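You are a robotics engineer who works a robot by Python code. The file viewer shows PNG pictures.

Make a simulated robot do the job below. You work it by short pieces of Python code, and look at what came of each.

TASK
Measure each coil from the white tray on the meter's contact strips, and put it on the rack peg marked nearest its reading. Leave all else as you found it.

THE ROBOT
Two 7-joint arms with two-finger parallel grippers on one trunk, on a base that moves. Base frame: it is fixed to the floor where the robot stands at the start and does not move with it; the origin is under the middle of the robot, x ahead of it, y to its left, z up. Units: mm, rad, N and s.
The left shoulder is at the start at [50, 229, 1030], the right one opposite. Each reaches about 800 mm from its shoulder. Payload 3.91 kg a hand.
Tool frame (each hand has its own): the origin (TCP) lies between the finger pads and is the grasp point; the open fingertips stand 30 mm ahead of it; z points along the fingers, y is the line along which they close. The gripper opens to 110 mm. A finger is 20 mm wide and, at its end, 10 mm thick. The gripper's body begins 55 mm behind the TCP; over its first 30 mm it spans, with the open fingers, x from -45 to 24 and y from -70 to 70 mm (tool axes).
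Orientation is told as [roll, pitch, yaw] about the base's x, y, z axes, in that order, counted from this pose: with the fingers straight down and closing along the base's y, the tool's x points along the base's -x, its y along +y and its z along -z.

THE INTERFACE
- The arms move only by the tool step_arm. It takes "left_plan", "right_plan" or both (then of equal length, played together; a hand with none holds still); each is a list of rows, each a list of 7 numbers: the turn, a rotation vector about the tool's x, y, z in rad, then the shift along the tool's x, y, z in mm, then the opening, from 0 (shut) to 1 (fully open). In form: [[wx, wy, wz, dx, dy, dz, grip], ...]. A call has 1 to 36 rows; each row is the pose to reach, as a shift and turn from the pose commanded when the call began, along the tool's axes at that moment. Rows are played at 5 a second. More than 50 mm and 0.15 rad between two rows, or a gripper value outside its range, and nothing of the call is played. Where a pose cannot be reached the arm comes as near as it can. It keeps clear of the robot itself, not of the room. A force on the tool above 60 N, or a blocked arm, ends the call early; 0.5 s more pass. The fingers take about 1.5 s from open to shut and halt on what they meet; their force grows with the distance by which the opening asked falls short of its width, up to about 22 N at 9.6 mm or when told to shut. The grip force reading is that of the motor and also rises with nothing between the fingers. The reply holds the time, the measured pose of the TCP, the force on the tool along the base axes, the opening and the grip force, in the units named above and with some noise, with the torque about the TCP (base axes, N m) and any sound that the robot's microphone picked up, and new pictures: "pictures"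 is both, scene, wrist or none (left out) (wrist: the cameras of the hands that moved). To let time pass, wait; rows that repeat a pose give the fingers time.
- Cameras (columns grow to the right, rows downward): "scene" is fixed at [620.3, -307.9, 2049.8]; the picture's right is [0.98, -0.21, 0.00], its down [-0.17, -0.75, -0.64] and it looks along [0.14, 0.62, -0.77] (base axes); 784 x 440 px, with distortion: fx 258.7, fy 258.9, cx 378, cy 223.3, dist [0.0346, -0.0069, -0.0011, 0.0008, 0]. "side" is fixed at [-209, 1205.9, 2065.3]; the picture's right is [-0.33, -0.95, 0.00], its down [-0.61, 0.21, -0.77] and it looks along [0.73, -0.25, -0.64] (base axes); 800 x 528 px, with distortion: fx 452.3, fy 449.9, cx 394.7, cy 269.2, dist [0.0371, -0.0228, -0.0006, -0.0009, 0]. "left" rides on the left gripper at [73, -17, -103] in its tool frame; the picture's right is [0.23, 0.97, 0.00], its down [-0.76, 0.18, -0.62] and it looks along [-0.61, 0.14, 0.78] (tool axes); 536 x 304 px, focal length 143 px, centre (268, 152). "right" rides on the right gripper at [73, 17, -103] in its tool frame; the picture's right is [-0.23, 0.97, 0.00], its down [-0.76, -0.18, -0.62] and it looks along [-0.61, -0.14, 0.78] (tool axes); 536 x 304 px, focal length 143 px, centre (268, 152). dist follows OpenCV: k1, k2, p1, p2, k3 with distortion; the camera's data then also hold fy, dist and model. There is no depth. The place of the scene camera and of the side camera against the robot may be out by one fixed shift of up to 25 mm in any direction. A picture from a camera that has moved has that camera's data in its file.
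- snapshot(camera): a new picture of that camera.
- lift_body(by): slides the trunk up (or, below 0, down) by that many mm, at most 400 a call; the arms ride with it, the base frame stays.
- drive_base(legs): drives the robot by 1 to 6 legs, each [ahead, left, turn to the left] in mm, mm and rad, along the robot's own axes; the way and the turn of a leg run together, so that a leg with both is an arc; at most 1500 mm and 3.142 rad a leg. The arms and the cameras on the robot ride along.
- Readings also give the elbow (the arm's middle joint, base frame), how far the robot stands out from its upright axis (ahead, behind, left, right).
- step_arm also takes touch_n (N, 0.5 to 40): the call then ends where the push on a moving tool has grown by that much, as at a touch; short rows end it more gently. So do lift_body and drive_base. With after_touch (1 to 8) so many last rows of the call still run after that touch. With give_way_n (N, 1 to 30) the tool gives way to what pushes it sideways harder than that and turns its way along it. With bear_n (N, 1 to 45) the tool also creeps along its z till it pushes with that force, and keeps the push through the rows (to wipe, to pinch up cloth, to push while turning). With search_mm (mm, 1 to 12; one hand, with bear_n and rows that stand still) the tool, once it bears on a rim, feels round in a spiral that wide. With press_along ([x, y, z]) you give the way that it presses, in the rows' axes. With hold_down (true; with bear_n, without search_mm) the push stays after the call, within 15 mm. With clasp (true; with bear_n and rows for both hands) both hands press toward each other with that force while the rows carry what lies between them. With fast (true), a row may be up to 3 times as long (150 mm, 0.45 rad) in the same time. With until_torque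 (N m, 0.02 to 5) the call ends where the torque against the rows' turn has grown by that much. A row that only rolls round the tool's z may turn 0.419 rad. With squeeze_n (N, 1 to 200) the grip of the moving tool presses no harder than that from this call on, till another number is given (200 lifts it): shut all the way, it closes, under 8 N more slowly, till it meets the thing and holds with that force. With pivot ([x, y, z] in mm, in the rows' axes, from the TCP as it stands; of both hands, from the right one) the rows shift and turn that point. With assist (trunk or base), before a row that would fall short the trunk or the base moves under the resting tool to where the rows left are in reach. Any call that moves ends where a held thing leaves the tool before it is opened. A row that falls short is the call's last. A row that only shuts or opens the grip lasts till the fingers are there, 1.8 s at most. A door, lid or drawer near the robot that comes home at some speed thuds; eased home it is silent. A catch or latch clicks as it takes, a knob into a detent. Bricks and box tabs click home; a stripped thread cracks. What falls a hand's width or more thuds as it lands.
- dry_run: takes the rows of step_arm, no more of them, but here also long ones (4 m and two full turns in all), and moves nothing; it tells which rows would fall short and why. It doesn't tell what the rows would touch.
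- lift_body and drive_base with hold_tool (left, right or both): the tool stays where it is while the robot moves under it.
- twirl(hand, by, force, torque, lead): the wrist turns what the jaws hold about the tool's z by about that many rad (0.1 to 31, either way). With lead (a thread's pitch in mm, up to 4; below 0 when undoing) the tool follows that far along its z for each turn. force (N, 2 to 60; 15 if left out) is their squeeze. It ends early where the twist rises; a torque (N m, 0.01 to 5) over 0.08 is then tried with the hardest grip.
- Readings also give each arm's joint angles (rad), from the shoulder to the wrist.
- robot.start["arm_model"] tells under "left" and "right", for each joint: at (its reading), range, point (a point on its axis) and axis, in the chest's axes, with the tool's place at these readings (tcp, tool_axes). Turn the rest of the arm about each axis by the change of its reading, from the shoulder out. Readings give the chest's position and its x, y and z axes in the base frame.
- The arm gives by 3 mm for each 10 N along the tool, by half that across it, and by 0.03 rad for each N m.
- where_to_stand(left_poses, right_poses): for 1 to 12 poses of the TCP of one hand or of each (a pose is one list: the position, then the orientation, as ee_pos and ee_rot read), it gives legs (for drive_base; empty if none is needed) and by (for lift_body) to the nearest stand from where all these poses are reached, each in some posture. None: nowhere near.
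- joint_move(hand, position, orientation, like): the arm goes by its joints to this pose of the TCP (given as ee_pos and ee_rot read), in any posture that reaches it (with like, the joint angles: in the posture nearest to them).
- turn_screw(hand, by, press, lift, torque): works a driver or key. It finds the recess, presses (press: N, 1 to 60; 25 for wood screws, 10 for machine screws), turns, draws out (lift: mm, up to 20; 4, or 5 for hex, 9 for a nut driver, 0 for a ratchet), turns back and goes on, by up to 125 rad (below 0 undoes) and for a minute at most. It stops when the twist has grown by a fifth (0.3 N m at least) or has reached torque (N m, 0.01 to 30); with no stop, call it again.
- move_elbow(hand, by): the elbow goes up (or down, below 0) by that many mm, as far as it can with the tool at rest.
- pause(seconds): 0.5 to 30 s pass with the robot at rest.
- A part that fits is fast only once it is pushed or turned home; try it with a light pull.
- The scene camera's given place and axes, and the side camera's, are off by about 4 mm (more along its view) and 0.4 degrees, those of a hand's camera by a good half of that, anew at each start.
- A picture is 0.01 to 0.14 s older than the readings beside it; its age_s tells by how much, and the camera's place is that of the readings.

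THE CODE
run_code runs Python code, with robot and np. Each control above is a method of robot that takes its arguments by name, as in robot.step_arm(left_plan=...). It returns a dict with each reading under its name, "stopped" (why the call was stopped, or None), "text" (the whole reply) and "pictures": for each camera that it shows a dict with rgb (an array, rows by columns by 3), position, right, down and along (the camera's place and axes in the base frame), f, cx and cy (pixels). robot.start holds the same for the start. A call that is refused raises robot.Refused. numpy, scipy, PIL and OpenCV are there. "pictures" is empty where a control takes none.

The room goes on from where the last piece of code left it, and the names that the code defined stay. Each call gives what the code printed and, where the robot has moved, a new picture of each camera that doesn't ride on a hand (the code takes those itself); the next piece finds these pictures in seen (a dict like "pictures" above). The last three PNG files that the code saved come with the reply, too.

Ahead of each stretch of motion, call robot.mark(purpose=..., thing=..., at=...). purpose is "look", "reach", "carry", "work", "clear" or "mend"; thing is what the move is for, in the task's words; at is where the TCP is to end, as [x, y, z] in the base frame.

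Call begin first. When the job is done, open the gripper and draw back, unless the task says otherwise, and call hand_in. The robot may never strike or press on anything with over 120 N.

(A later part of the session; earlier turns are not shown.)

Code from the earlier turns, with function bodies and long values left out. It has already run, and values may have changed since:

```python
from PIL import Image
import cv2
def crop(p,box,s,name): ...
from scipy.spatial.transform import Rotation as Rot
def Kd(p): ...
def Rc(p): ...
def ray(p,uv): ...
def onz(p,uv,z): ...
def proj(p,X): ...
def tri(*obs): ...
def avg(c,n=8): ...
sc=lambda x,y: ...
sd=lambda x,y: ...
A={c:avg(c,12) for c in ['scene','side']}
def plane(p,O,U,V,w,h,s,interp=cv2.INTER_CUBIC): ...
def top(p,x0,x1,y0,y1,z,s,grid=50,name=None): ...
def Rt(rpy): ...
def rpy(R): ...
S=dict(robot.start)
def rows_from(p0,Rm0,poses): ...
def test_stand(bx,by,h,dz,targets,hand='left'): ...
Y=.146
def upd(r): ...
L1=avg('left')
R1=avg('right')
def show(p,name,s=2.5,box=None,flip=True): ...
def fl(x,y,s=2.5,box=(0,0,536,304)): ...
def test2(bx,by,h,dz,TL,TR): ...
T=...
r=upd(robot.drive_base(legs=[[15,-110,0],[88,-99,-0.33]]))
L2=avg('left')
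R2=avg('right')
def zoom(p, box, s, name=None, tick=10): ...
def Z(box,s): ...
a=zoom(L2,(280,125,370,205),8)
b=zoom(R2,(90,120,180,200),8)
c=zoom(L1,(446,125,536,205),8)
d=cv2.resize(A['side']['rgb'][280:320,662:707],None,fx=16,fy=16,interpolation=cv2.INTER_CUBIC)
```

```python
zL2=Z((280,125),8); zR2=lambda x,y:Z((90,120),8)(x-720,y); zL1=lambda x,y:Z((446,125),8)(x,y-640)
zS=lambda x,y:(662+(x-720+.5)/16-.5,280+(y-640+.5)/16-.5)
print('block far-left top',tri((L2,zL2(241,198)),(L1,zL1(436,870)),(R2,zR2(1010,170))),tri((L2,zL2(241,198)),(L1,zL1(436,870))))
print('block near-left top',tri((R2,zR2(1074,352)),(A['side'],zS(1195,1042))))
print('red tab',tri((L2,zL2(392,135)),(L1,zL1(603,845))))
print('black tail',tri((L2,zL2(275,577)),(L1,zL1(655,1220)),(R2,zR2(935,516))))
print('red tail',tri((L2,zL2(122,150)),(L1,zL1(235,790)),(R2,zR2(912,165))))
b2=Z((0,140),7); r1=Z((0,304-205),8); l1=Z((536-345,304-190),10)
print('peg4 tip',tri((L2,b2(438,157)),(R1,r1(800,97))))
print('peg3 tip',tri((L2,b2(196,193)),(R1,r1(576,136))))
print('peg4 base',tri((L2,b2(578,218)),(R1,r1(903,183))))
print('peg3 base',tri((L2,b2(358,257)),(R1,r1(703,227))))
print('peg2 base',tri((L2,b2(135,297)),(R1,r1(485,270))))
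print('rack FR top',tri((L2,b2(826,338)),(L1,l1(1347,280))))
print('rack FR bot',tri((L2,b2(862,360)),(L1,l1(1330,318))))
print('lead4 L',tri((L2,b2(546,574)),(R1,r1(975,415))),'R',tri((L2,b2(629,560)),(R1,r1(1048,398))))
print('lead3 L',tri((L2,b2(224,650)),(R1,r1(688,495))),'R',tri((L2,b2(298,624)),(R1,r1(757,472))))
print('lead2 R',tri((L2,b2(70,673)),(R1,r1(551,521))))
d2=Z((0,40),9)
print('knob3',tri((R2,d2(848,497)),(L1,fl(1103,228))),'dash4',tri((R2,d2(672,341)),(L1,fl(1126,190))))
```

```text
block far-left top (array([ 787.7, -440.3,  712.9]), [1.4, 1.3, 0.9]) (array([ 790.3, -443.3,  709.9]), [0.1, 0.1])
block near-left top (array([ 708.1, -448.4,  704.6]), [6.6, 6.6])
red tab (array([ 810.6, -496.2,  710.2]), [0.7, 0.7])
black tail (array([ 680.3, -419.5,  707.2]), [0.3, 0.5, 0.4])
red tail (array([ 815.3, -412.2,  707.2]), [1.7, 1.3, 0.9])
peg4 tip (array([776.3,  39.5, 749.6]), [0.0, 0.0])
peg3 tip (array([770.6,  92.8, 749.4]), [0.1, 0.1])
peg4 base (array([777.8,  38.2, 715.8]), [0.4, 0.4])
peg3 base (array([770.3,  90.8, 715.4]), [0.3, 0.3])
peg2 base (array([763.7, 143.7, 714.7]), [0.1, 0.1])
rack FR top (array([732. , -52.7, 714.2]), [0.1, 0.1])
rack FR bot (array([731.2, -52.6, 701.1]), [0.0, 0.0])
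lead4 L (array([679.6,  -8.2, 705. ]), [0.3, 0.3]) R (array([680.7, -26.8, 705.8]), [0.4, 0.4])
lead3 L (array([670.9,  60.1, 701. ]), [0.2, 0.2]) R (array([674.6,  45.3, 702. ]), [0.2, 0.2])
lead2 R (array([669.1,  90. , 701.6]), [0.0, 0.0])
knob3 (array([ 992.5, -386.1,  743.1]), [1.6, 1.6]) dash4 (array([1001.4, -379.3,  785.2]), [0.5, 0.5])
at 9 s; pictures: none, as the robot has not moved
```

```python
CAM={'left':(np.array([73,-17,-103.]),None),'right':(np.array([73,17,-103.]),None)}
for h,p in(('left',L2),('right',R2)):
    Rm=Rt(S[h+'_ee_rot']); CAM[h]=(Rm.T@(p['position']-np.array(S[h+'_ee_pos'])),Rc(p)@Rm)
    print(h,CAM[h])
def vcam(h,pos,o):
    Rm=Rt(o); C=CAM[h][1]@Rm.T
    return dict(position=np.array(pos)+Rm@CAM[h][0],right=C[0],down=C[1],along=C[2],f=143.2,cx=268,cy=152)
poly=np.array([fl(*q) for q in [(60,0),(270,235),(275,285),(320,350),(360,378),(450,462),(505,495),(535,485),(535,430),(480,350),(815,295),(780,395),(805,432),(870,365),(920,290),(965,255),(1003,180),(1118,0)]])
mask=np.full((304,536),255,np.uint8); cv2.fillPoly(mask,[poly.round().astype(np.int32)],0); mask[0]=mask[-1]=0;mask[:,0]=mask[:,-1]=0
DT=cv2.distanceTransform(mask,cv2.DIST_L2,3)
u=np.array([np.cos(Y),np.sin(Y),0]);v=np.array([-np.sin(Y),np.cos(Y),0]);ez=np.array([0,0,1.])
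D4=np.array([1001.4,-379.3,785.2])
disp=np.array([D4+a*v+b*ez for a in(-60,95) for b in(-20,22)])
fix=np.array([[735,-503,713],[780,-497,713]])
def vis(p,X):
    q=proj(p,X).round().astype(int)
    if (q<0).any() or (q[:,0]>535).any() or (q[:,1]>303).any(): return 0
    return DT[q[:,1],q[:,0]].min()
res=[]
sh=np.array([157,-590,1030])
for x in range(700,900,20):
 for y in range(-760,-620,20):
  for z in(820,850,880):
   for pit in(0,-.2,-.4,-.6,-.8):
    for yaw in(0,.15,.3,.45,.6):
     for roll in(0,):
      o=(roll,pit,yaw);Rm=Rt(o);pos=np.array([x,y,z]);w=pos-190*Rm[:,2]
      if np.linalg.norm(w-sh)>590: continue
      p=vcam('right',pos,o); a=vis(p,disp);b=vis(p,fix)
      if min(a,b)<4: continue
      t=np.linspace(0,1,40)[:,None,None];Q=(p['position']*(1-t)+disp*t).reshape(-1,3)
      if ((abs(Q[:,0]-752)<90)&(Q[:,1]>-530)&(Q[:,1]<-420)).any(): continue
      q=proj(p,disp); res.append((round(np.linalg.norm(q[0]-q[2])),round(np.linalg.norm(q[0]-q[1])),x,y,z,o,round(a),round(b),round(np.linalg.norm(w-sh)),p['position'].round()))
res.sort(key=lambda r:-r[0]);print(len(res))
for r in res[:12]+res[12::max(1,len(res)//12)]:print(r)
for n,a,b in[('blue',(340,541),None),('white',(617,561),(310,691)),('purple',(897,584),(628,607)),('black',(1185,606),(919,532))]:
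    print(n,onz(L1,l1(*a),711).round(1),tri((L1,l1(*a)),(R1,r1(*b))) if b else '')
print(onz(L2,b2(393,800),711))
```

```text
left (array([  73.39025346,  -17.33072738, -103.20938225]), array([[ 2.28618746e-01,  9.73516011e-01, -2.13715123e-04],
       [-7.61150102e-01,  1.78610243e-01, -6.23497316e-01],
       [-6.06946448e-01,  1.42705844e-01,  7.81825461e-01]]))
right (array([  72.01365666,   15.89632832, -102.        ]), array([[-2.27550792e-01,  9.73766209e-01, -8.09249816e-05],
       [-7.62264501e-01, -1.78178546e-01, -6.22258174e-01],
       [-6.05948403e-01, -1.41533654e-01,  7.82812083e-01]]))
0
blue [610.1 155.  711. ] 
white [618.8  96.5 711. ] (array([615.7,  95.6, 714.9]), [0.8, 0.8])
purple [626.7  38.5 711. ] (array([623.8,  38.5, 714.9]), [0.5, 0.5])
black [635.  -19.7 711. ] (array([632.1, -18.9, 714.6]), [0.6, 0.6])
[633.81159388 -15.12032263 711.        ]
at 9 s; pictures: none, as the robot has not moved
```

```python
CAM['left']=(np.array([73,-17,-103.]),CAM['left'][1]);CAM['right']=(np.array([73,17,-103.]),CAM['right'][1])
res=[]
for pit in(0,-.25,-.5,-.75,-1):
 for yaw in(-.3,-.15,0,.15,.3,.45,.6):
  for roll in(-.5,-.25,0,.25,.5):
   o=(roll,pit,yaw);Rm=Rt(o)
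   for x in range(700,900,30):
    for y in range(-780,-640,30):
     for z in(820,860):
      pos=np.array([x,y,z]);w=pos-190*Rm[:,2]
      if np.linalg.norm(w-sh)>585: continue
      p=vcam('right',pos,o); a=vis(p,disp)
      if a<6: continue
      b=vis(p,fix)
      t=np.linspace(0,1,40)[:,None,None];Q=(p['position']*(1-t)+disp*t).reshape(-1,3)
      if ((abs(Q[:,0]-752)<85)&(Q[:,1]>-520)&(Q[:,1]<-420)).any(): continue
      q=proj(p,disp); res.append((round(np.linalg.norm(q[0]-q[2])),round(np.linalg.norm(q[0]-q[1])),x,y,z,o,round(a),round(b),round(np.linalg.norm(w-sh)),p['position'].round()))
res.sort(key=lambda r:-r[0]);print(len(res))
for r in res[:10]+[r for r in res if r[5][0]==0][:10]+[r for r in res if r[7]>2][:10]:print(r)
```

```text
211
(138, 26, 880, -660, 820, (0.25, -1, -0.15), 9, 0, 581, array([ 753., -650.,  815.]))
(124, 26, 880, -660, 860, (-0.25, -1, 0.3), 11, 0, 570, array([ 753., -655.,  850.]))
(121, 25, 880, -660, 820, (-0.25, -1, 0.3), 14, 0, 576, array([ 753., -655.,  810.]))
(114, 21, 850, -720, 860, (0.25, -0.75, -0.15), 14, 0, 585, array([ 726., -710.,  886.]))
(109, 25, 880, -690, 860, (0, -1, 0.15), 30, 0, 582, array([ 753., -692.,  854.]))
(109, 23, 850, -720, 820, (-0.25, -1, 0.3), 8, 0, 558, array([ 723., -715.,  810.]))
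(109, 23, 850, -690, 860, (-0.25, -1, 0.3), 22, 0, 545, array([ 723., -685.,  850.]))
(108, 25, 880, -660, 860, (0, -1, 0.15), 38, 0, 577, array([ 753., -662.,  854.]))
(107, 23, 850, -690, 820, (-0.25, -1, 0.3), 26, 0, 552, array([ 723., -685.,  810.]))
(106, 21, 820, -750, 820, (0.25, -0.75, -0.15), 9, 0, 569, array([ 696., -740.,  846.]))
(109, 25, 880, -690, 860, (0, -1, 0.15), 30, 0, 582, array([ 753., -692.,  854.]))
(108, 25, 880, -660, 860, (0, -1, 0.15), 38, 0, 577, array([ 753., -662.,  854.]))
(106, 24, 880, -660, 820, (0, -1, 0.15), 25, 0, 583, array([ 753., -662.,  814.]))
(99, 22, 850, -780, 860, (0, -1, 0.15), 10, 0, 580, array([ 723., -782.,  854.]))
(98, 22, 850, -750, 860, (0, -1, 0.15), 25, 0, 570, array([ 723., -752.,  854.]))
(97, 22, 850, -720, 860, (0, -1, 0.15), 40, 0, 561, array([ 723., -722.,  854.]))
(96, 21, 850, -750, 820, (0, -1, 0.15), 24, 0, 576, array([ 723., -752.,  814.]))
(95, 21, 850, -720, 820, (0, -1, 0.15), 38, 0, 567, array([ 723., -722.,  814.]))
(95, 22, 850, -690, 860, (0, -1, 0.15), 38, 0, 553, array([ 723., -692.,  854.]))
(94, 21, 850, -690, 820, (0, -1, 0.15), 26, 0, 559, array([ 723., -692.,  814.]))
(33, 12, 760, -690, 820, (0.25, -0.75, 0.6), 11, 23, 571, array([ 662., -768.,  846.]))
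(33, 12, 760, -690, 860, (0.25, -0.75, 0.6), 11, 43, 567, array([ 662., -768.,  886.]))
(33, 13, 760, -690, 820, (0.5, -1, 0.45), 22, 32, 583, array([ 665., -774.,  812.]))
(33, 13, 760, -690, 860, (0.5, -1, 0.45), 26, 7, 576, array([ 665., -774.,  852.]))
(32, 12, 760, -720, 860, (0.25, -1, 0.6), 11, 17, 568, array([ 660., -799.,  855.]))
(31, 12, 760, -720, 820, (0.25, -0.75, 0.6), 6, 19, 583, array([ 662., -798.,  846.]))
(31, 12, 760, -720, 860, (0.25, -0.75, 0.6), 7, 37, 579, array([ 662., -798.,  886.]))
(31, 12, 760, -720, 820, (0.25, -1, 0.6), 8, 41, 574, array([ 660., -799.,  815.]))
(30, 11, 730, -780, 860, (0.5, -1, 0.3), 11, 12, 570, array([ 623., -849.,  852.]))
(30, 11, 730, -750, 860, (0.25, -1, 0.6), 12, 34, 556, array([ 630., -829.,  855.]))
at 9 s; pictures: none, as the robot has not moved
```

```python
from scipy.ndimage import gaussian_filter1d
def meas(h,n=10):
    p=avg(h,n); C=Rc(p); Rm=C.T@CAM[h][1]; pos=p['position']-Rm@CAM[h][0]
    p['tcp']=pos;p['Rm']=Rm
    return p
CMD={}
def sync(h,g=None):
    p=meas(h); CMD[h]=[p['tcp'],p['Rm'],CMD[h][2] if g is None else g]; return p
sync('left',1.0);sync('right',1.0)
def path(h,wps,n=None,vmax=44,wmax=.135,blend=18):
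    # wps: (pos, rpy, grip); rounded corners, eased timing
    p0,Rm0,g0=CMD[h]
    W=np.array([[*p0,*rpy(Rm0),g0]]+[[*p,*o,g] for p,o,g in wps],float)
    d=np.maximum(np.maximum(np.linalg.norm(np.diff(W[:,:3],axis=0),axis=1),np.linalg.norm(np.diff(W[:,3:6],axis=0),axis=1)*vmax/wmax),1)
    s=np.r_[0,np.cumsum(d)];L=s[-1];ss=np.linspace(0,L,max(int(L*2),20))
    Q=np.stack([np.interp(ss,s,W[:,i]) for i in range(7)],1)
    if len(wps)>1 and blend:
        m=len(Q)-1;E=np.vstack([2*Q[0]-Q[m:0:-1],Q,2*Q[-1]-Q[-2::-1]])
        Q=gaussian_filter1d(E,blend/(ss[1]),axis=0,truncate=2.5)[m:2*m+1]
    if n is None: n=int(np.ceil(L/vmax))+3
    k=np.arange(n)+.5; vel=np.minimum(1,np.minimum(k,n-k)/3.0); t=np.cumsum(vel)/vel.sum()*L
    X=np.stack([np.interp(t,ss,Q[:,i]) for i in range(7)],1); X[-1]=W[-1]
    return [(x[:3],Rt(x[3:6]),float(np.clip(x[6],0,1))) for x in X]
def go(left=None,right=None,dry=False,**kw):
    pl={h+'_plan':rows_from(CMD[h][0],CMD[h][1],ps) for h,ps in(('left',left),('right',right)) if ps}
    if dry: return robot.dry_run(**pl)['text']
    r=upd(robot.step_arm(**pl,**kw))
    for h,ps in(('left',left),('right',right)):
        if ps:
            CMD[h]=list(ps[-1])
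            if r['stopped']: sync(h)
            print(h,r[h+'_ee_pos'],r[h+'_ee_rot'],'F',r[h+'_contact_force'],'gap',r[h+'_finger_gap'],r[h+'_gripper_force'])
    print('t',r['clock'],'stopped',r['stopped'],[l for l in r['text'].split('\n') if not l.startswith(('left_e','right_','left_j','left_t','left_f','left_g','clock','trunk','robot x','stands','chest','stops so'))])
    return r
for c in [((680,-680,855),(0,-.3,.1)),((660,-680,855),(0,-.2,.0)),((700,-680,850),(0,-.3,.15)),((680,-660,840),(0,-.3,.15)),((700,-660,840),(0,-.35,.15)),((660,-660,850),(0,-.35,.0))]:
    p=vcam('right',*c);print(c,vis(p,[[700,-510,712],[810,-495,712]]),proj(p,fix).round().tolist())
pl=path('left',[((635,-40,830),(0,0,.1),.5),((633,-18,772),(0,0,.1),.45)])
pr=path('right',[((680,-660,845),(0,-.3,.15),1)],n=len(pl))
print(len(pl),go(pl,pr,dry=True))
```

```text
((680, -680, 855), (0, -0.3, 0.1)) 1.3693 [[370.0, 85.0], [362.0, 107.0]]
((660, -680, 855), (0, -0.2, 0.0)) 0.0 [[373.0, 96.0], [368.0, 116.0]]
((700, -680, 850), (0, -0.3, 0.15)) 2.7386 [[373.0, 81.0], [364.0, 104.0]]
((680, -660, 840), (0, -0.3, 0.15)) 0.0 [[358.0, 97.0], [351.0, 117.0]]
((700, -660, 840), (0, -0.35, 0.15)) 0.0 [[364.0, 81.0], [355.0, 104.0]]
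((660, -660, 850), (0, -0.35, 0.0)) 0.955 [[362.0, 85.0], [358.0, 105.0]]
12 every row is in reach
at 9 s; pictures: scene, side
```

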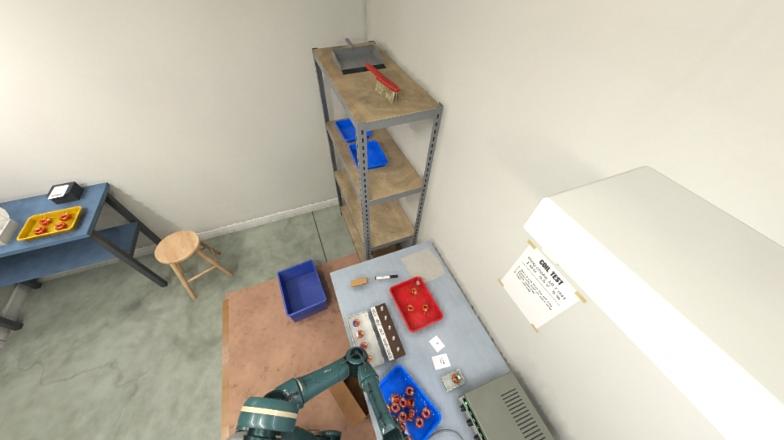

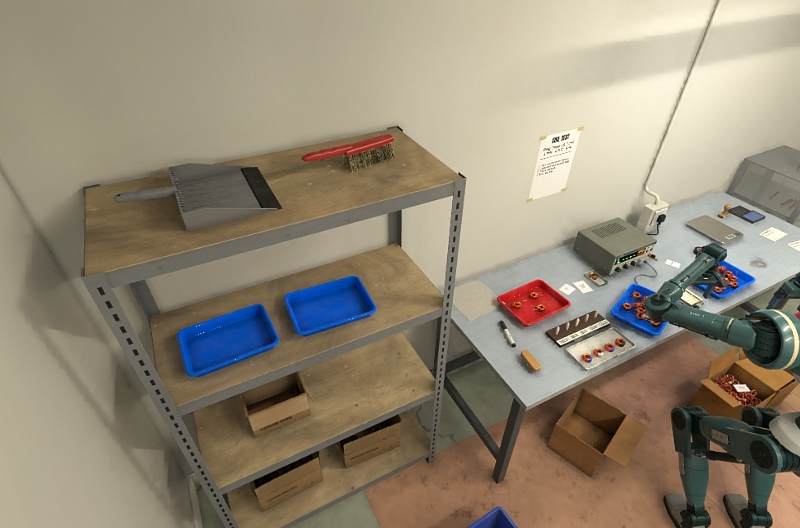

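```python
pl=path('left',[((635,-40,830),(0,0,.08),.48),((633,-18,772),(0,0,.08),.44)],n=13)
pr=path('right',[((730,-690,850),(0,-.45,.05),1)],n=len(pl))
robot.mark(purpose='reach',thing='coil with the black band on the white tray',at=[633,-18,734])
go(pl,pr)
L3=meas('left');R3=meas('right');print(L3['tcp'],rpy(L3['Rm']))
show(L3,'a.png');show(R3,'b.png')
top(R3,670,850,-560,-390,712,6,grid=20,name='c.png');
```

```text
left [633.9, -18.1, 772.0] [-0.004, -0.004, 0.082] F [-0.7, 0.2, 1.0] gap 48.8 0.1
right [730.4, -690.1, 851.2] [0.0, -0.448, 0.049] F [-0.2, 0.2, -0.3] gap 110.0 0.2
t 12.0 stopped None ['left_contact_force: [-0.7, 0.2, 1.0]', "left joints allow a turn about the tool's z of: [3.665, -2.269]", "right joints allow a turn about the tool's z of: [6.109, -0.349]"]
[634.78493281 -18.1347576  771.34534408] [-0.00405024 -0.00291664  0.08247962]
at 12 s; pictures: scene, side, a.png, b.png, c.png
```

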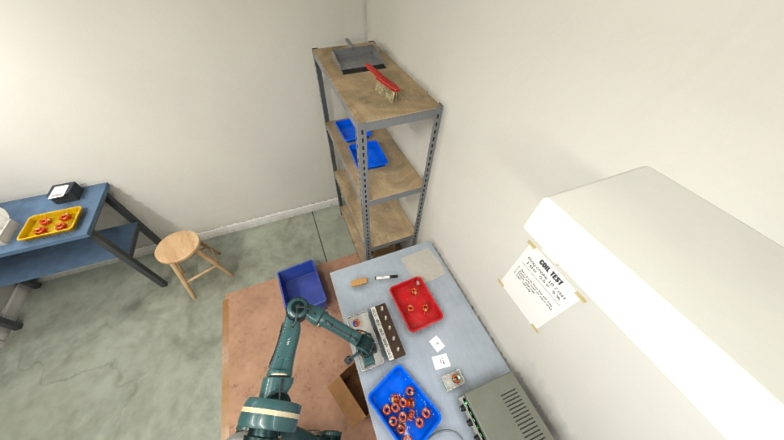

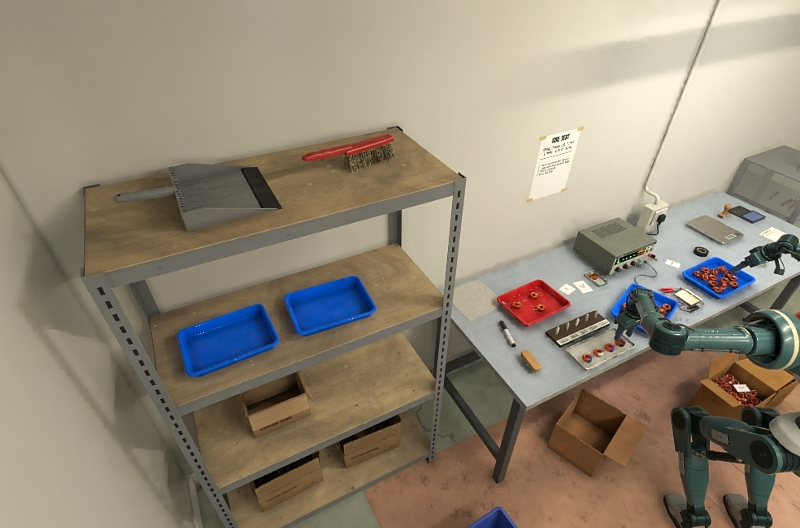

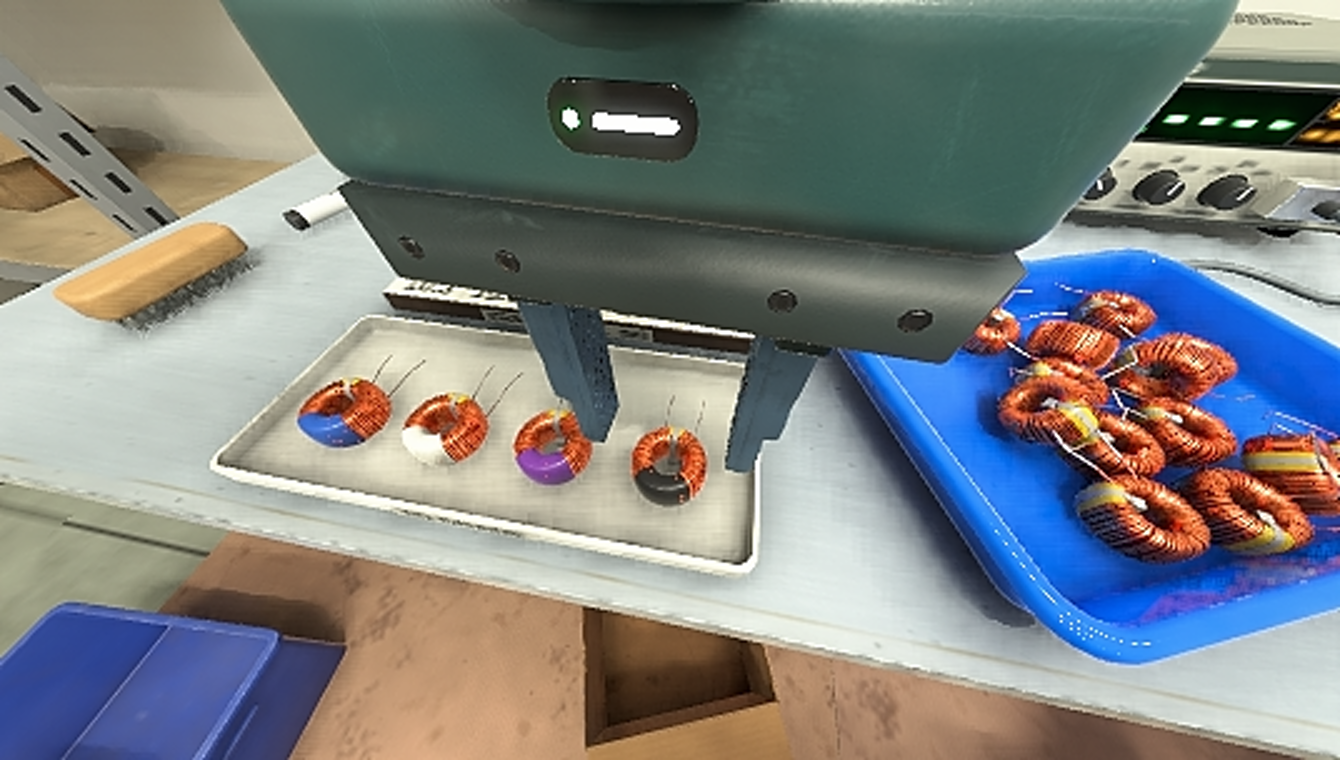

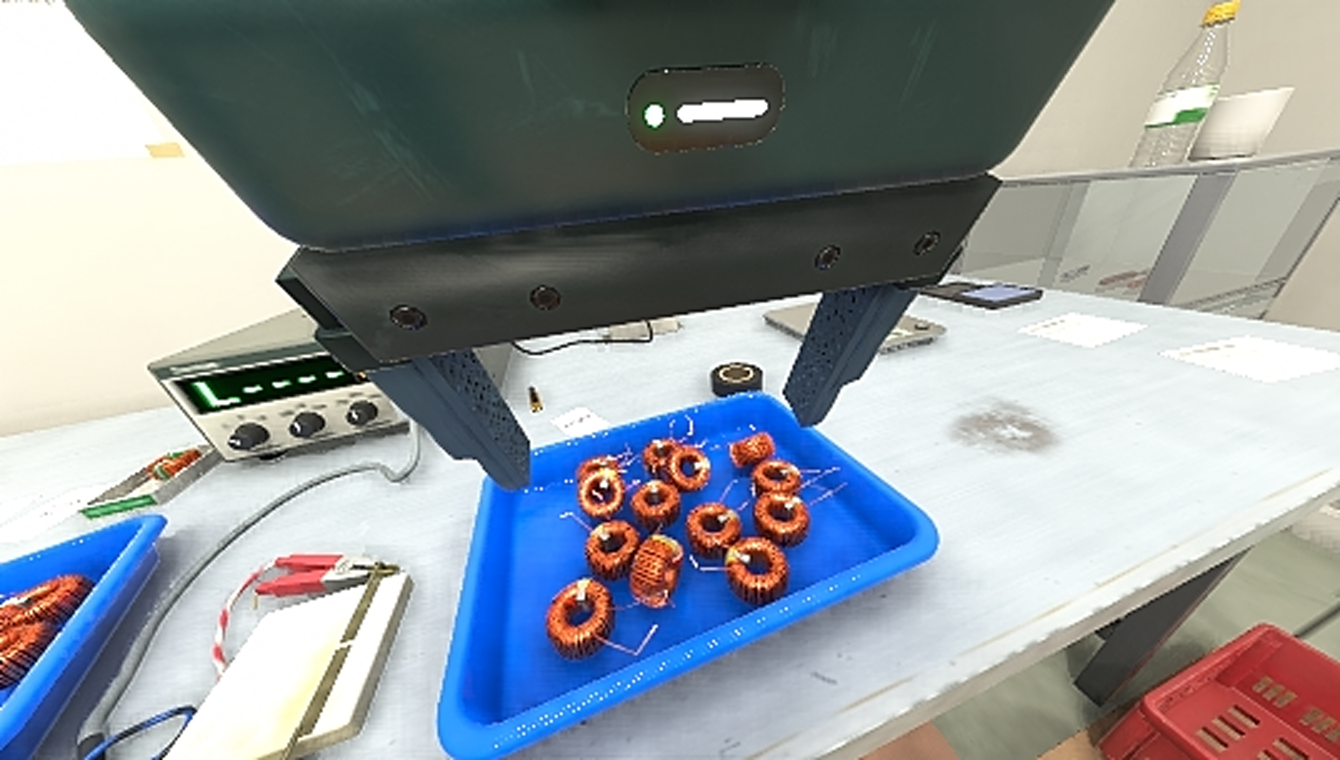

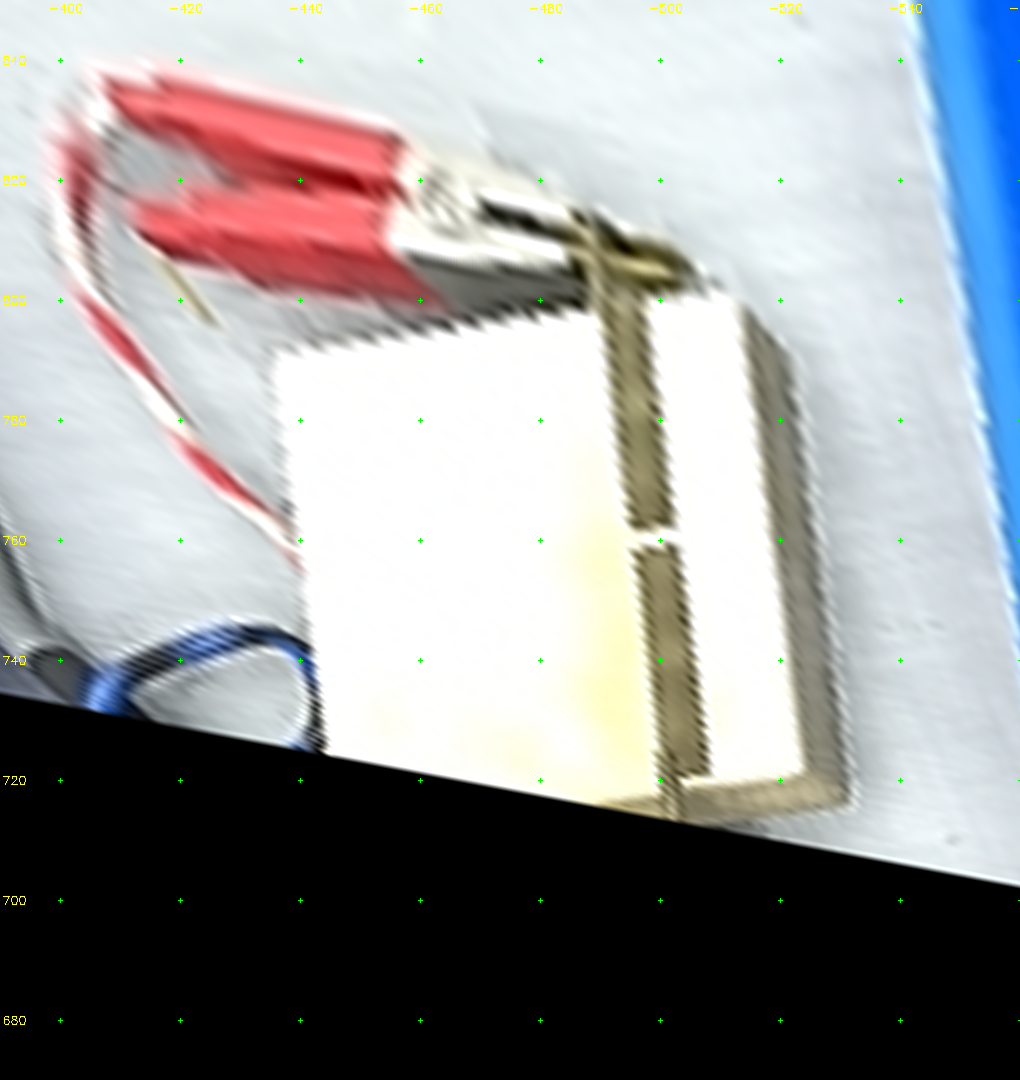

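```python
def ovl(p,box,s,pts=(),name=None,lines=()):
    im=zoom(p,box,s).copy()
    f=lambda X:[(int(round((535-q[0]-box[0]+.5)*s-.5)),int(round((303-q[1]-box[1]+.5)*s-.5))) for q in proj(p,X)]
    if len(pts):
        for q in f(pts): cv2.drawMarker(im,q,(0,255,0),cv2.MARKER_CROSS,9,1)
    for l in lines: cv2.polylines(im,[np.array(f(l),np.int32)],False,(0,255,255),1)
    if name: Image.fromarray(im).save(name)
    return im
def tips(p,gap):
    return np.array([p['tcp']+p['Rm']@np.array([x,s*(gap/2+t),30]) for x in(-10,10) for s in(-1,1) for t in(0,10)])
ovl(L3,(200,120,330,215),11,tips(L3,48.8),'a.png')
ovl(L3,(110,125,240,205),11,(),'b.png')
top(L3,570,720,-70,200,711,5.5,grid=10,name='c.png');
```

```text
at 12 s; pictures: a.png, b.png, c.png
```

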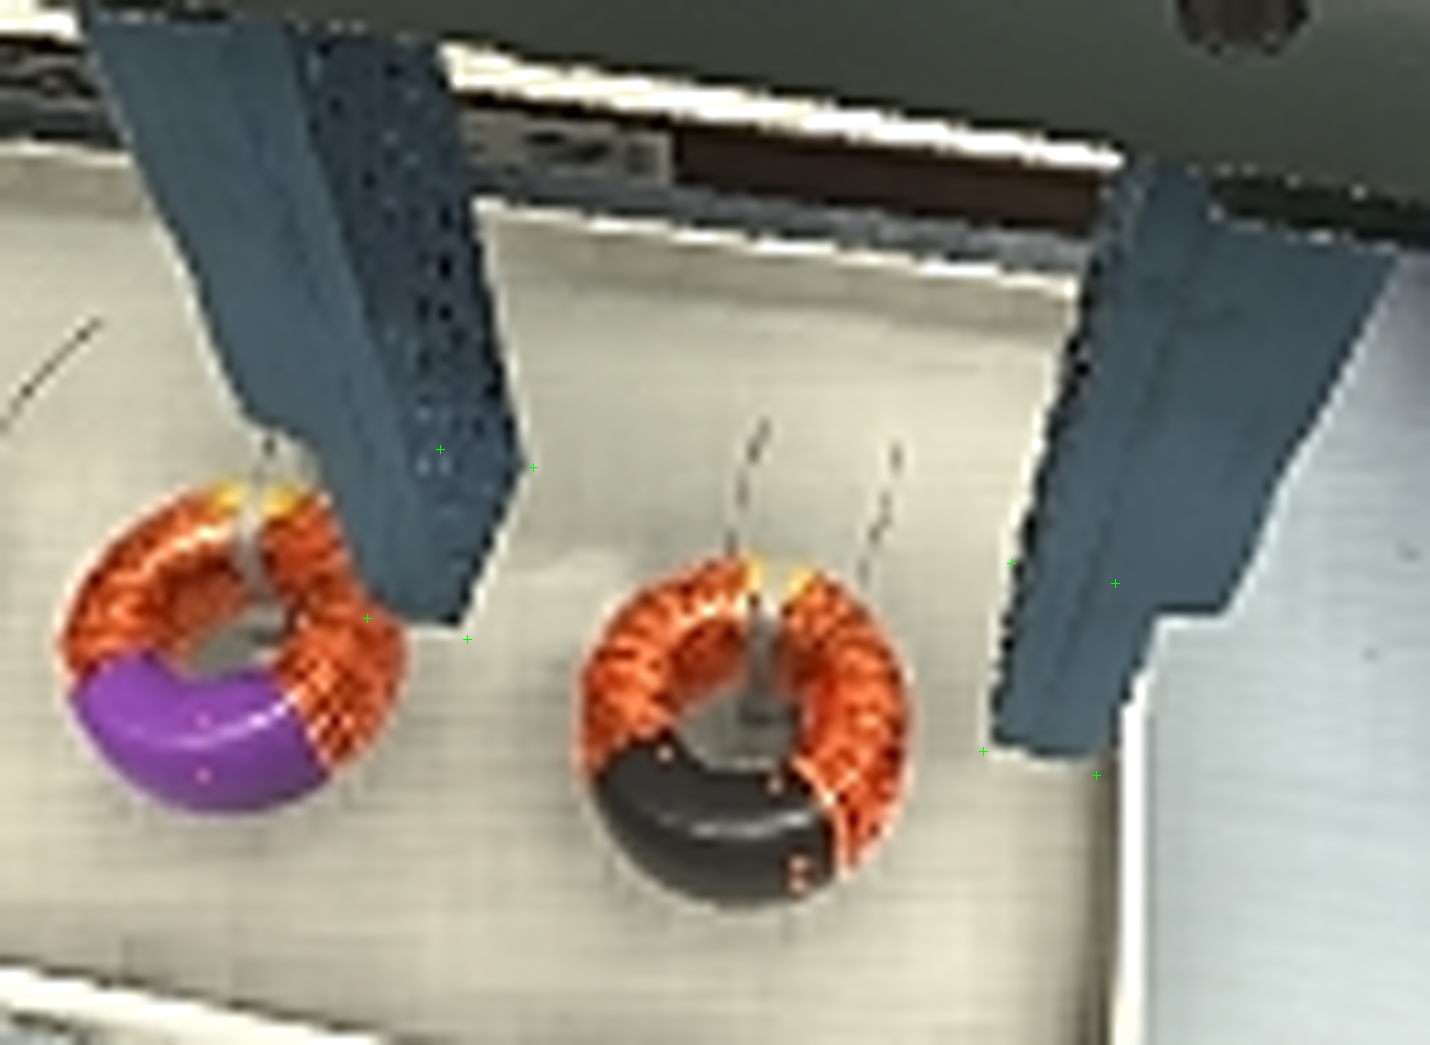

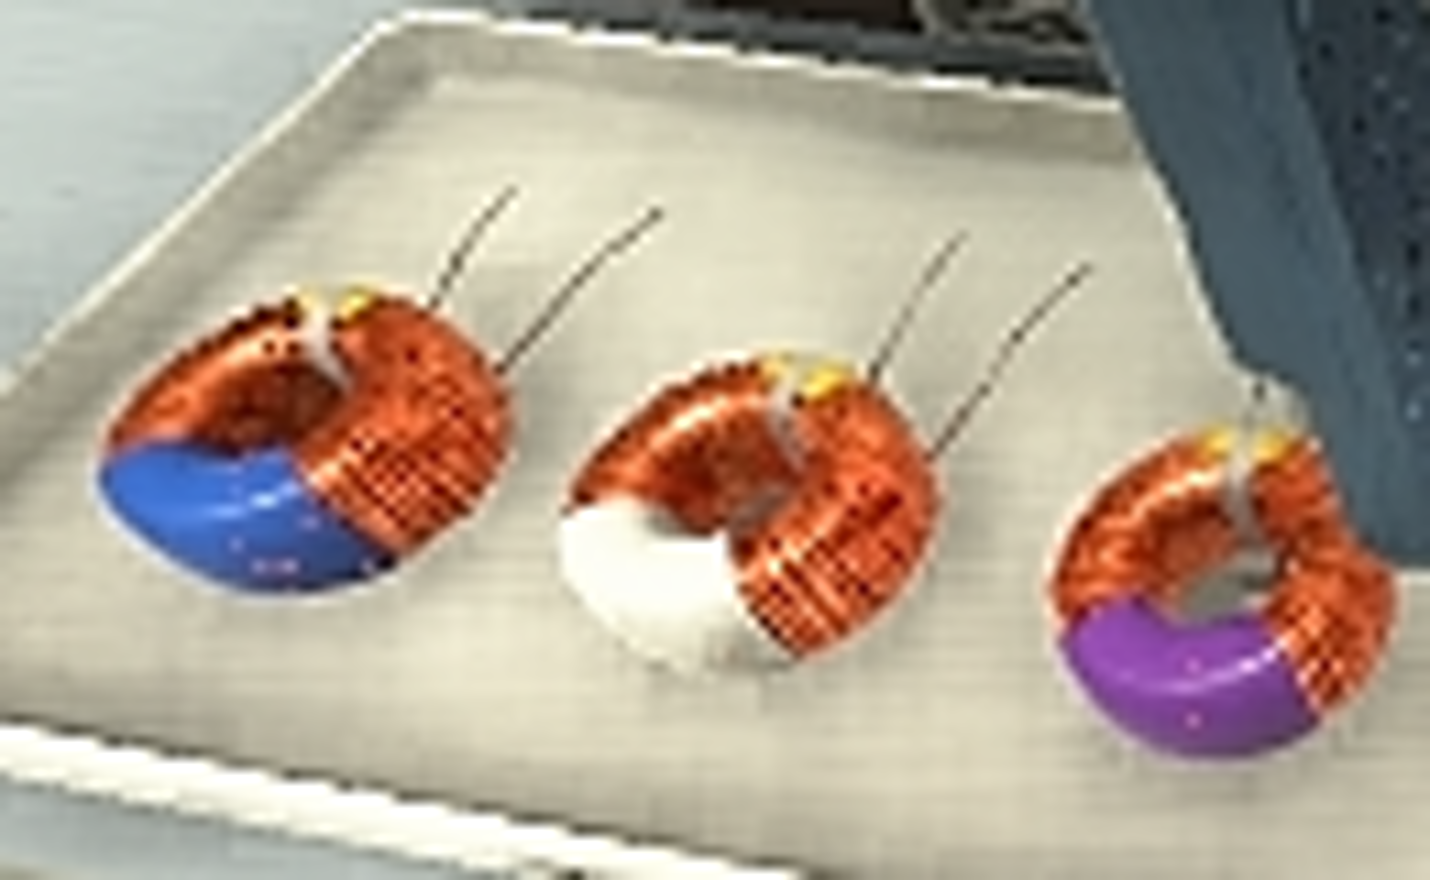

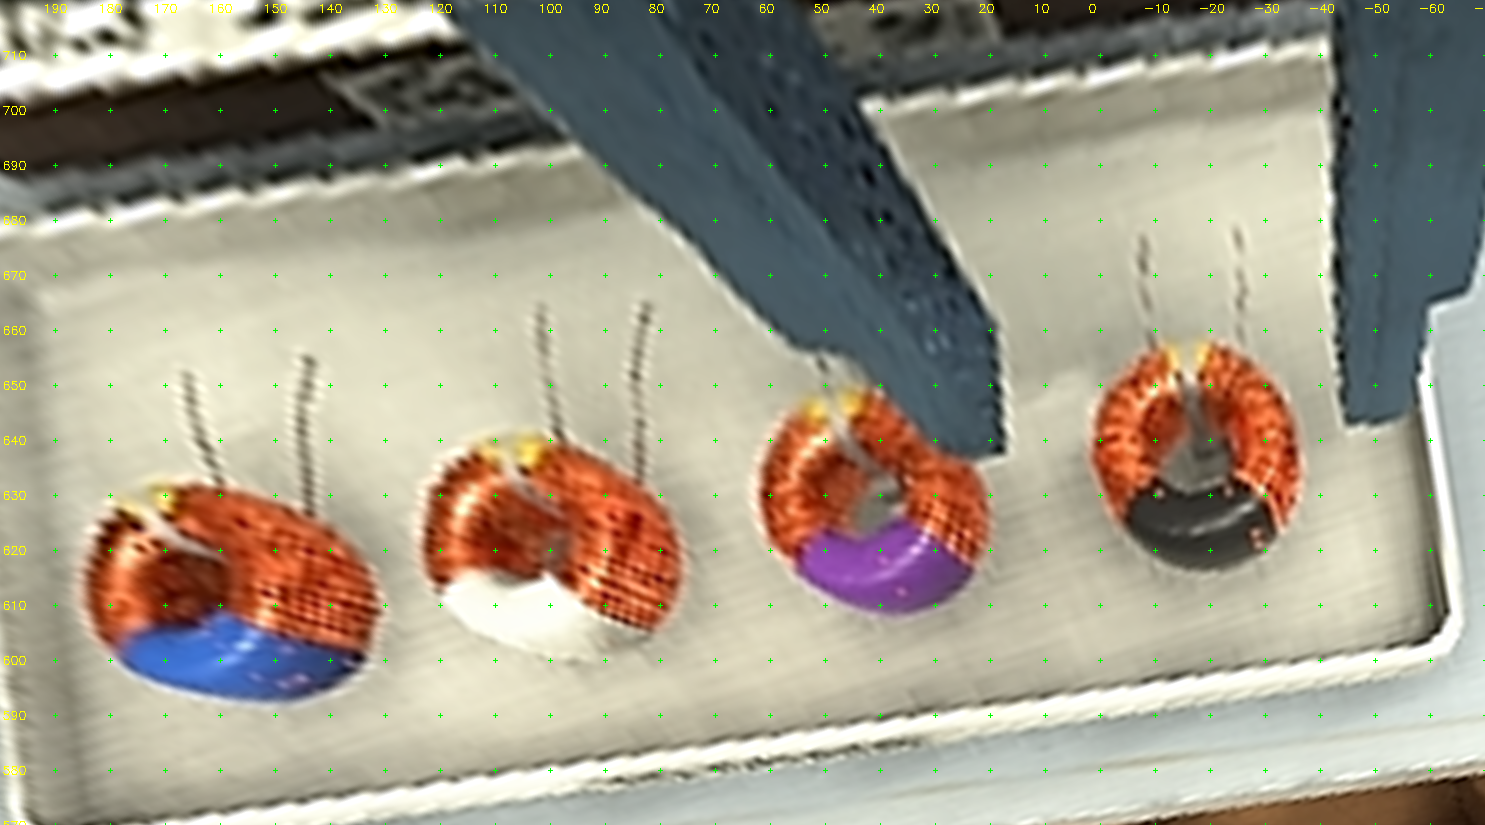

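```python
from scipy.optimize import least_squares
from scipy.ndimage import map_coordinates
def ring(c,Ro,H,rc,n=48):
    a=np.linspace(0,2*np.pi,n,endpoint=False);pts=[]
    for s in(-1,1):
        for b in np.linspace(0,np.pi/2,6):
            r=Ro-rc+rc*np.cos(b);z=s*(H/2-rc+rc*np.sin(b))
            pts.append(np.stack([c[0]+r*np.cos(a),c[1]+r*np.sin(a),np.full(n,c[2]+z)],1))
    return np.vstack(pts)
def sdist(p,X,pts):
    hull=cv2.convexHull(proj(p,X).astype(np.float32))
    return [cv2.pointPolygonTest(hull,(float(q[0]),float(q[1])),True) for q in pts]
za=Z((200,120),11);zb=Z((110,125),11)
OBS={'black':[(L3,[za(*q) for q in[(580,710),(605,625),(660,578),(735,558),(815,574),(878,625),(908,715),(895,800),(850,872),(750,908),(660,880),(598,810)]]),
 (L2,[b2(*q) for q in[(240,875),(262,815),(320,750),(400,704),(470,693),(530,708),(545,745),(520,805),(460,865),(380,900),(300,909),(255,898)]]),
 (L1,[l1(*q) for q in[(1091,603),(1120,543),(1185,516),(1255,545),(1280,610),(1255,670),(1185,697),(1115,667)]])],
 'purple':[(L3,[za(*q) for q in[(60,650),(90,570),(160,512),(250,483),(405,660),(380,730),(320,785),(225,813),(130,785),(80,725)]]),
 (L2,[b2(*q) for q in[(50,790),(130,769),(205,775),(228,805),(205,865),(140,930),(50,983)]]),
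 (L1,[l1(*q) for q in[(809,580),(835,520),(897,493),(962,520),(987,580),(965,645),(897,675),(832,645)]])],
 'white':[(L3,[zb(*q) for q in[(560,540),(600,455),(680,390),(790,355),(880,392),(937,490),(905,580),(800,658),(700,670),(610,625)]]),
 (L1,[l1(*q) for q in[(530,560),(555,502),(617,474),(680,500),(705,560),(690,612),(615,649)]])],
 'blue':[(L3,[zb(*q) for q in[(100,480),(140,400),(230,330),(350,289),(440,315),(513,410),(480,500),(390,565),(260,595),(150,558)]]),
 (L1,[l1(*q) for q in[(250,545),(280,480),(345,452),(410,478),(433,535),(405,600),(335,630),(270,600)]])]}
names=list(OBS)
def res(x):
    o=[]
    for i,n in enumerate(names):
        X=ring([x[4+2*i],x[5+2*i],x[0]],x[1],x[2],x[3])
        for p,pts in OBS[n]: o+=sdist(p,X,pts)
    return np.array(o)
x0=np.array([713,19,20,5,635,-18,627,40,619,98,610,156.])
f=least_squares(lambda d:res(x0+d-10),np.full(12,10.),diff_step=1e-2);xf=x0+f.x-10;print(xf.round(1),np.std(f.fun))
print('lead4 L',tri((L2,b2(546,574)),(L3,za(770,417))),'R',tri((L2,b2(629,560)),(L3,za(900,440))))
print('lead2 R',tri((L2,b2(70,673)),(L3,zb(1090,263))),tri((R1,r1(551,521)),(L3,zb(1090,263)),(L1,l1(718,410))))
for z in(704,):
  for n,a in[('wL',(966,230)),('wR',(1090,263)),('bL',(516,186)),('bR',(663,208))]: print(n,onz(L3,zb(*a),z).round(1))
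zoom(R3,(60,210,180,304),11,'a.png');
```

```text
[713.   17.9  18.1   4.3 634.5 -18.6 626.5  38.9 618.7  96.5 610.3 153.7] 0.3876459079089938
lead4 L (array([680.7,  -7.3, 704.8]), [1.1, 1.1]) R (array([682.4, -24.7, 704.4]), [1.4, 1.4])
lead2 R (array([668.9,  86.9, 704.2]), [0.7, 0.7]) (array([668.5,  87.7, 703.2]), [0.9, 1.5, 0.7])
wL [669.6 107.7 704. ]
wR [669.7  87.6 704. ]
bL [656.5 174.8 704. ]
bR [659.6 151.5 704. ]
at 12 s; pictures: a.png
```

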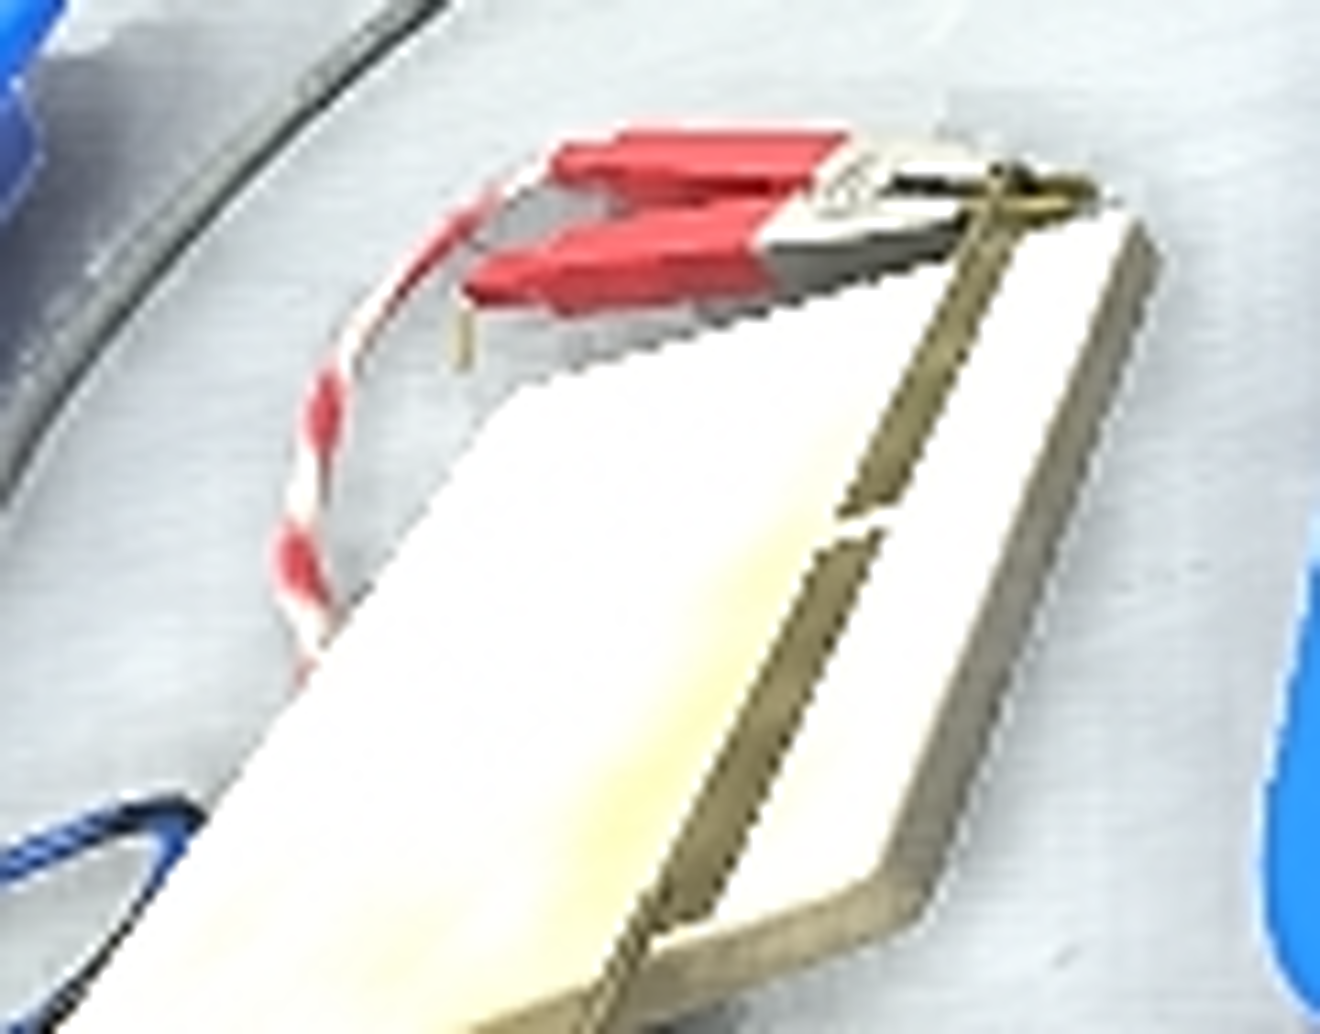

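```python
COIL={'black':(634.5,-18.4,.06),'purple':(626.5,38.9,.27),'white':(618.7,96.5,.02),'blue':(610.3,153.7,.19)}
def hold(h,g,n=1): return [(CMD[h][0],CMD[h][1],g)]*n
sync('left')
x,y,w=COIL['black']
pl=path('left',[((x,y,736.5),(0,0,w),.44)],n=5)
r=go(pl,touch_n=5)
L4=meas('left');print(L4['tcp'])
if not r['stopped']:
    r=go(hold('left',0.0),squeeze_n=20)
L5=meas('left');print(L5['tcp'])
Image.fromarray(np.hstack([zoom(L4,(220,115,320,205),7),zoom(L5,(220,115,320,205),7)])).save('a.png')
```

```text
left [632.7, -17.4, 736.0] [-0.001, 0.006, 0.057] F [-0.1, 0.3, 0.0] gap 48.8 0.1
t 14.0 stopped None ['left_contact_force: [-0.1, 0.3, 0.0]', "left joints allow a turn about the tool's z of: [3.665, -2.269]"]
[633.04154295 -17.95321782 737.23492729]
left [632.6, -17.6, 735.9] [0.007, 0.001, 0.057] F [0.2, 0.7, -0.6] gap 35.7 22.1
t 15.3 stopped None ['left_contact_force: [0.2, 0.7, -0.6]', 'left_mean force: [0.08, -0.13, -0.03]', "left joints allow a turn about the tool's z of: [3.665, -2.269]"]
[632.40859217 -18.35044453 736.16844241]
at 15 s; pictures: scene, side, a.png
```

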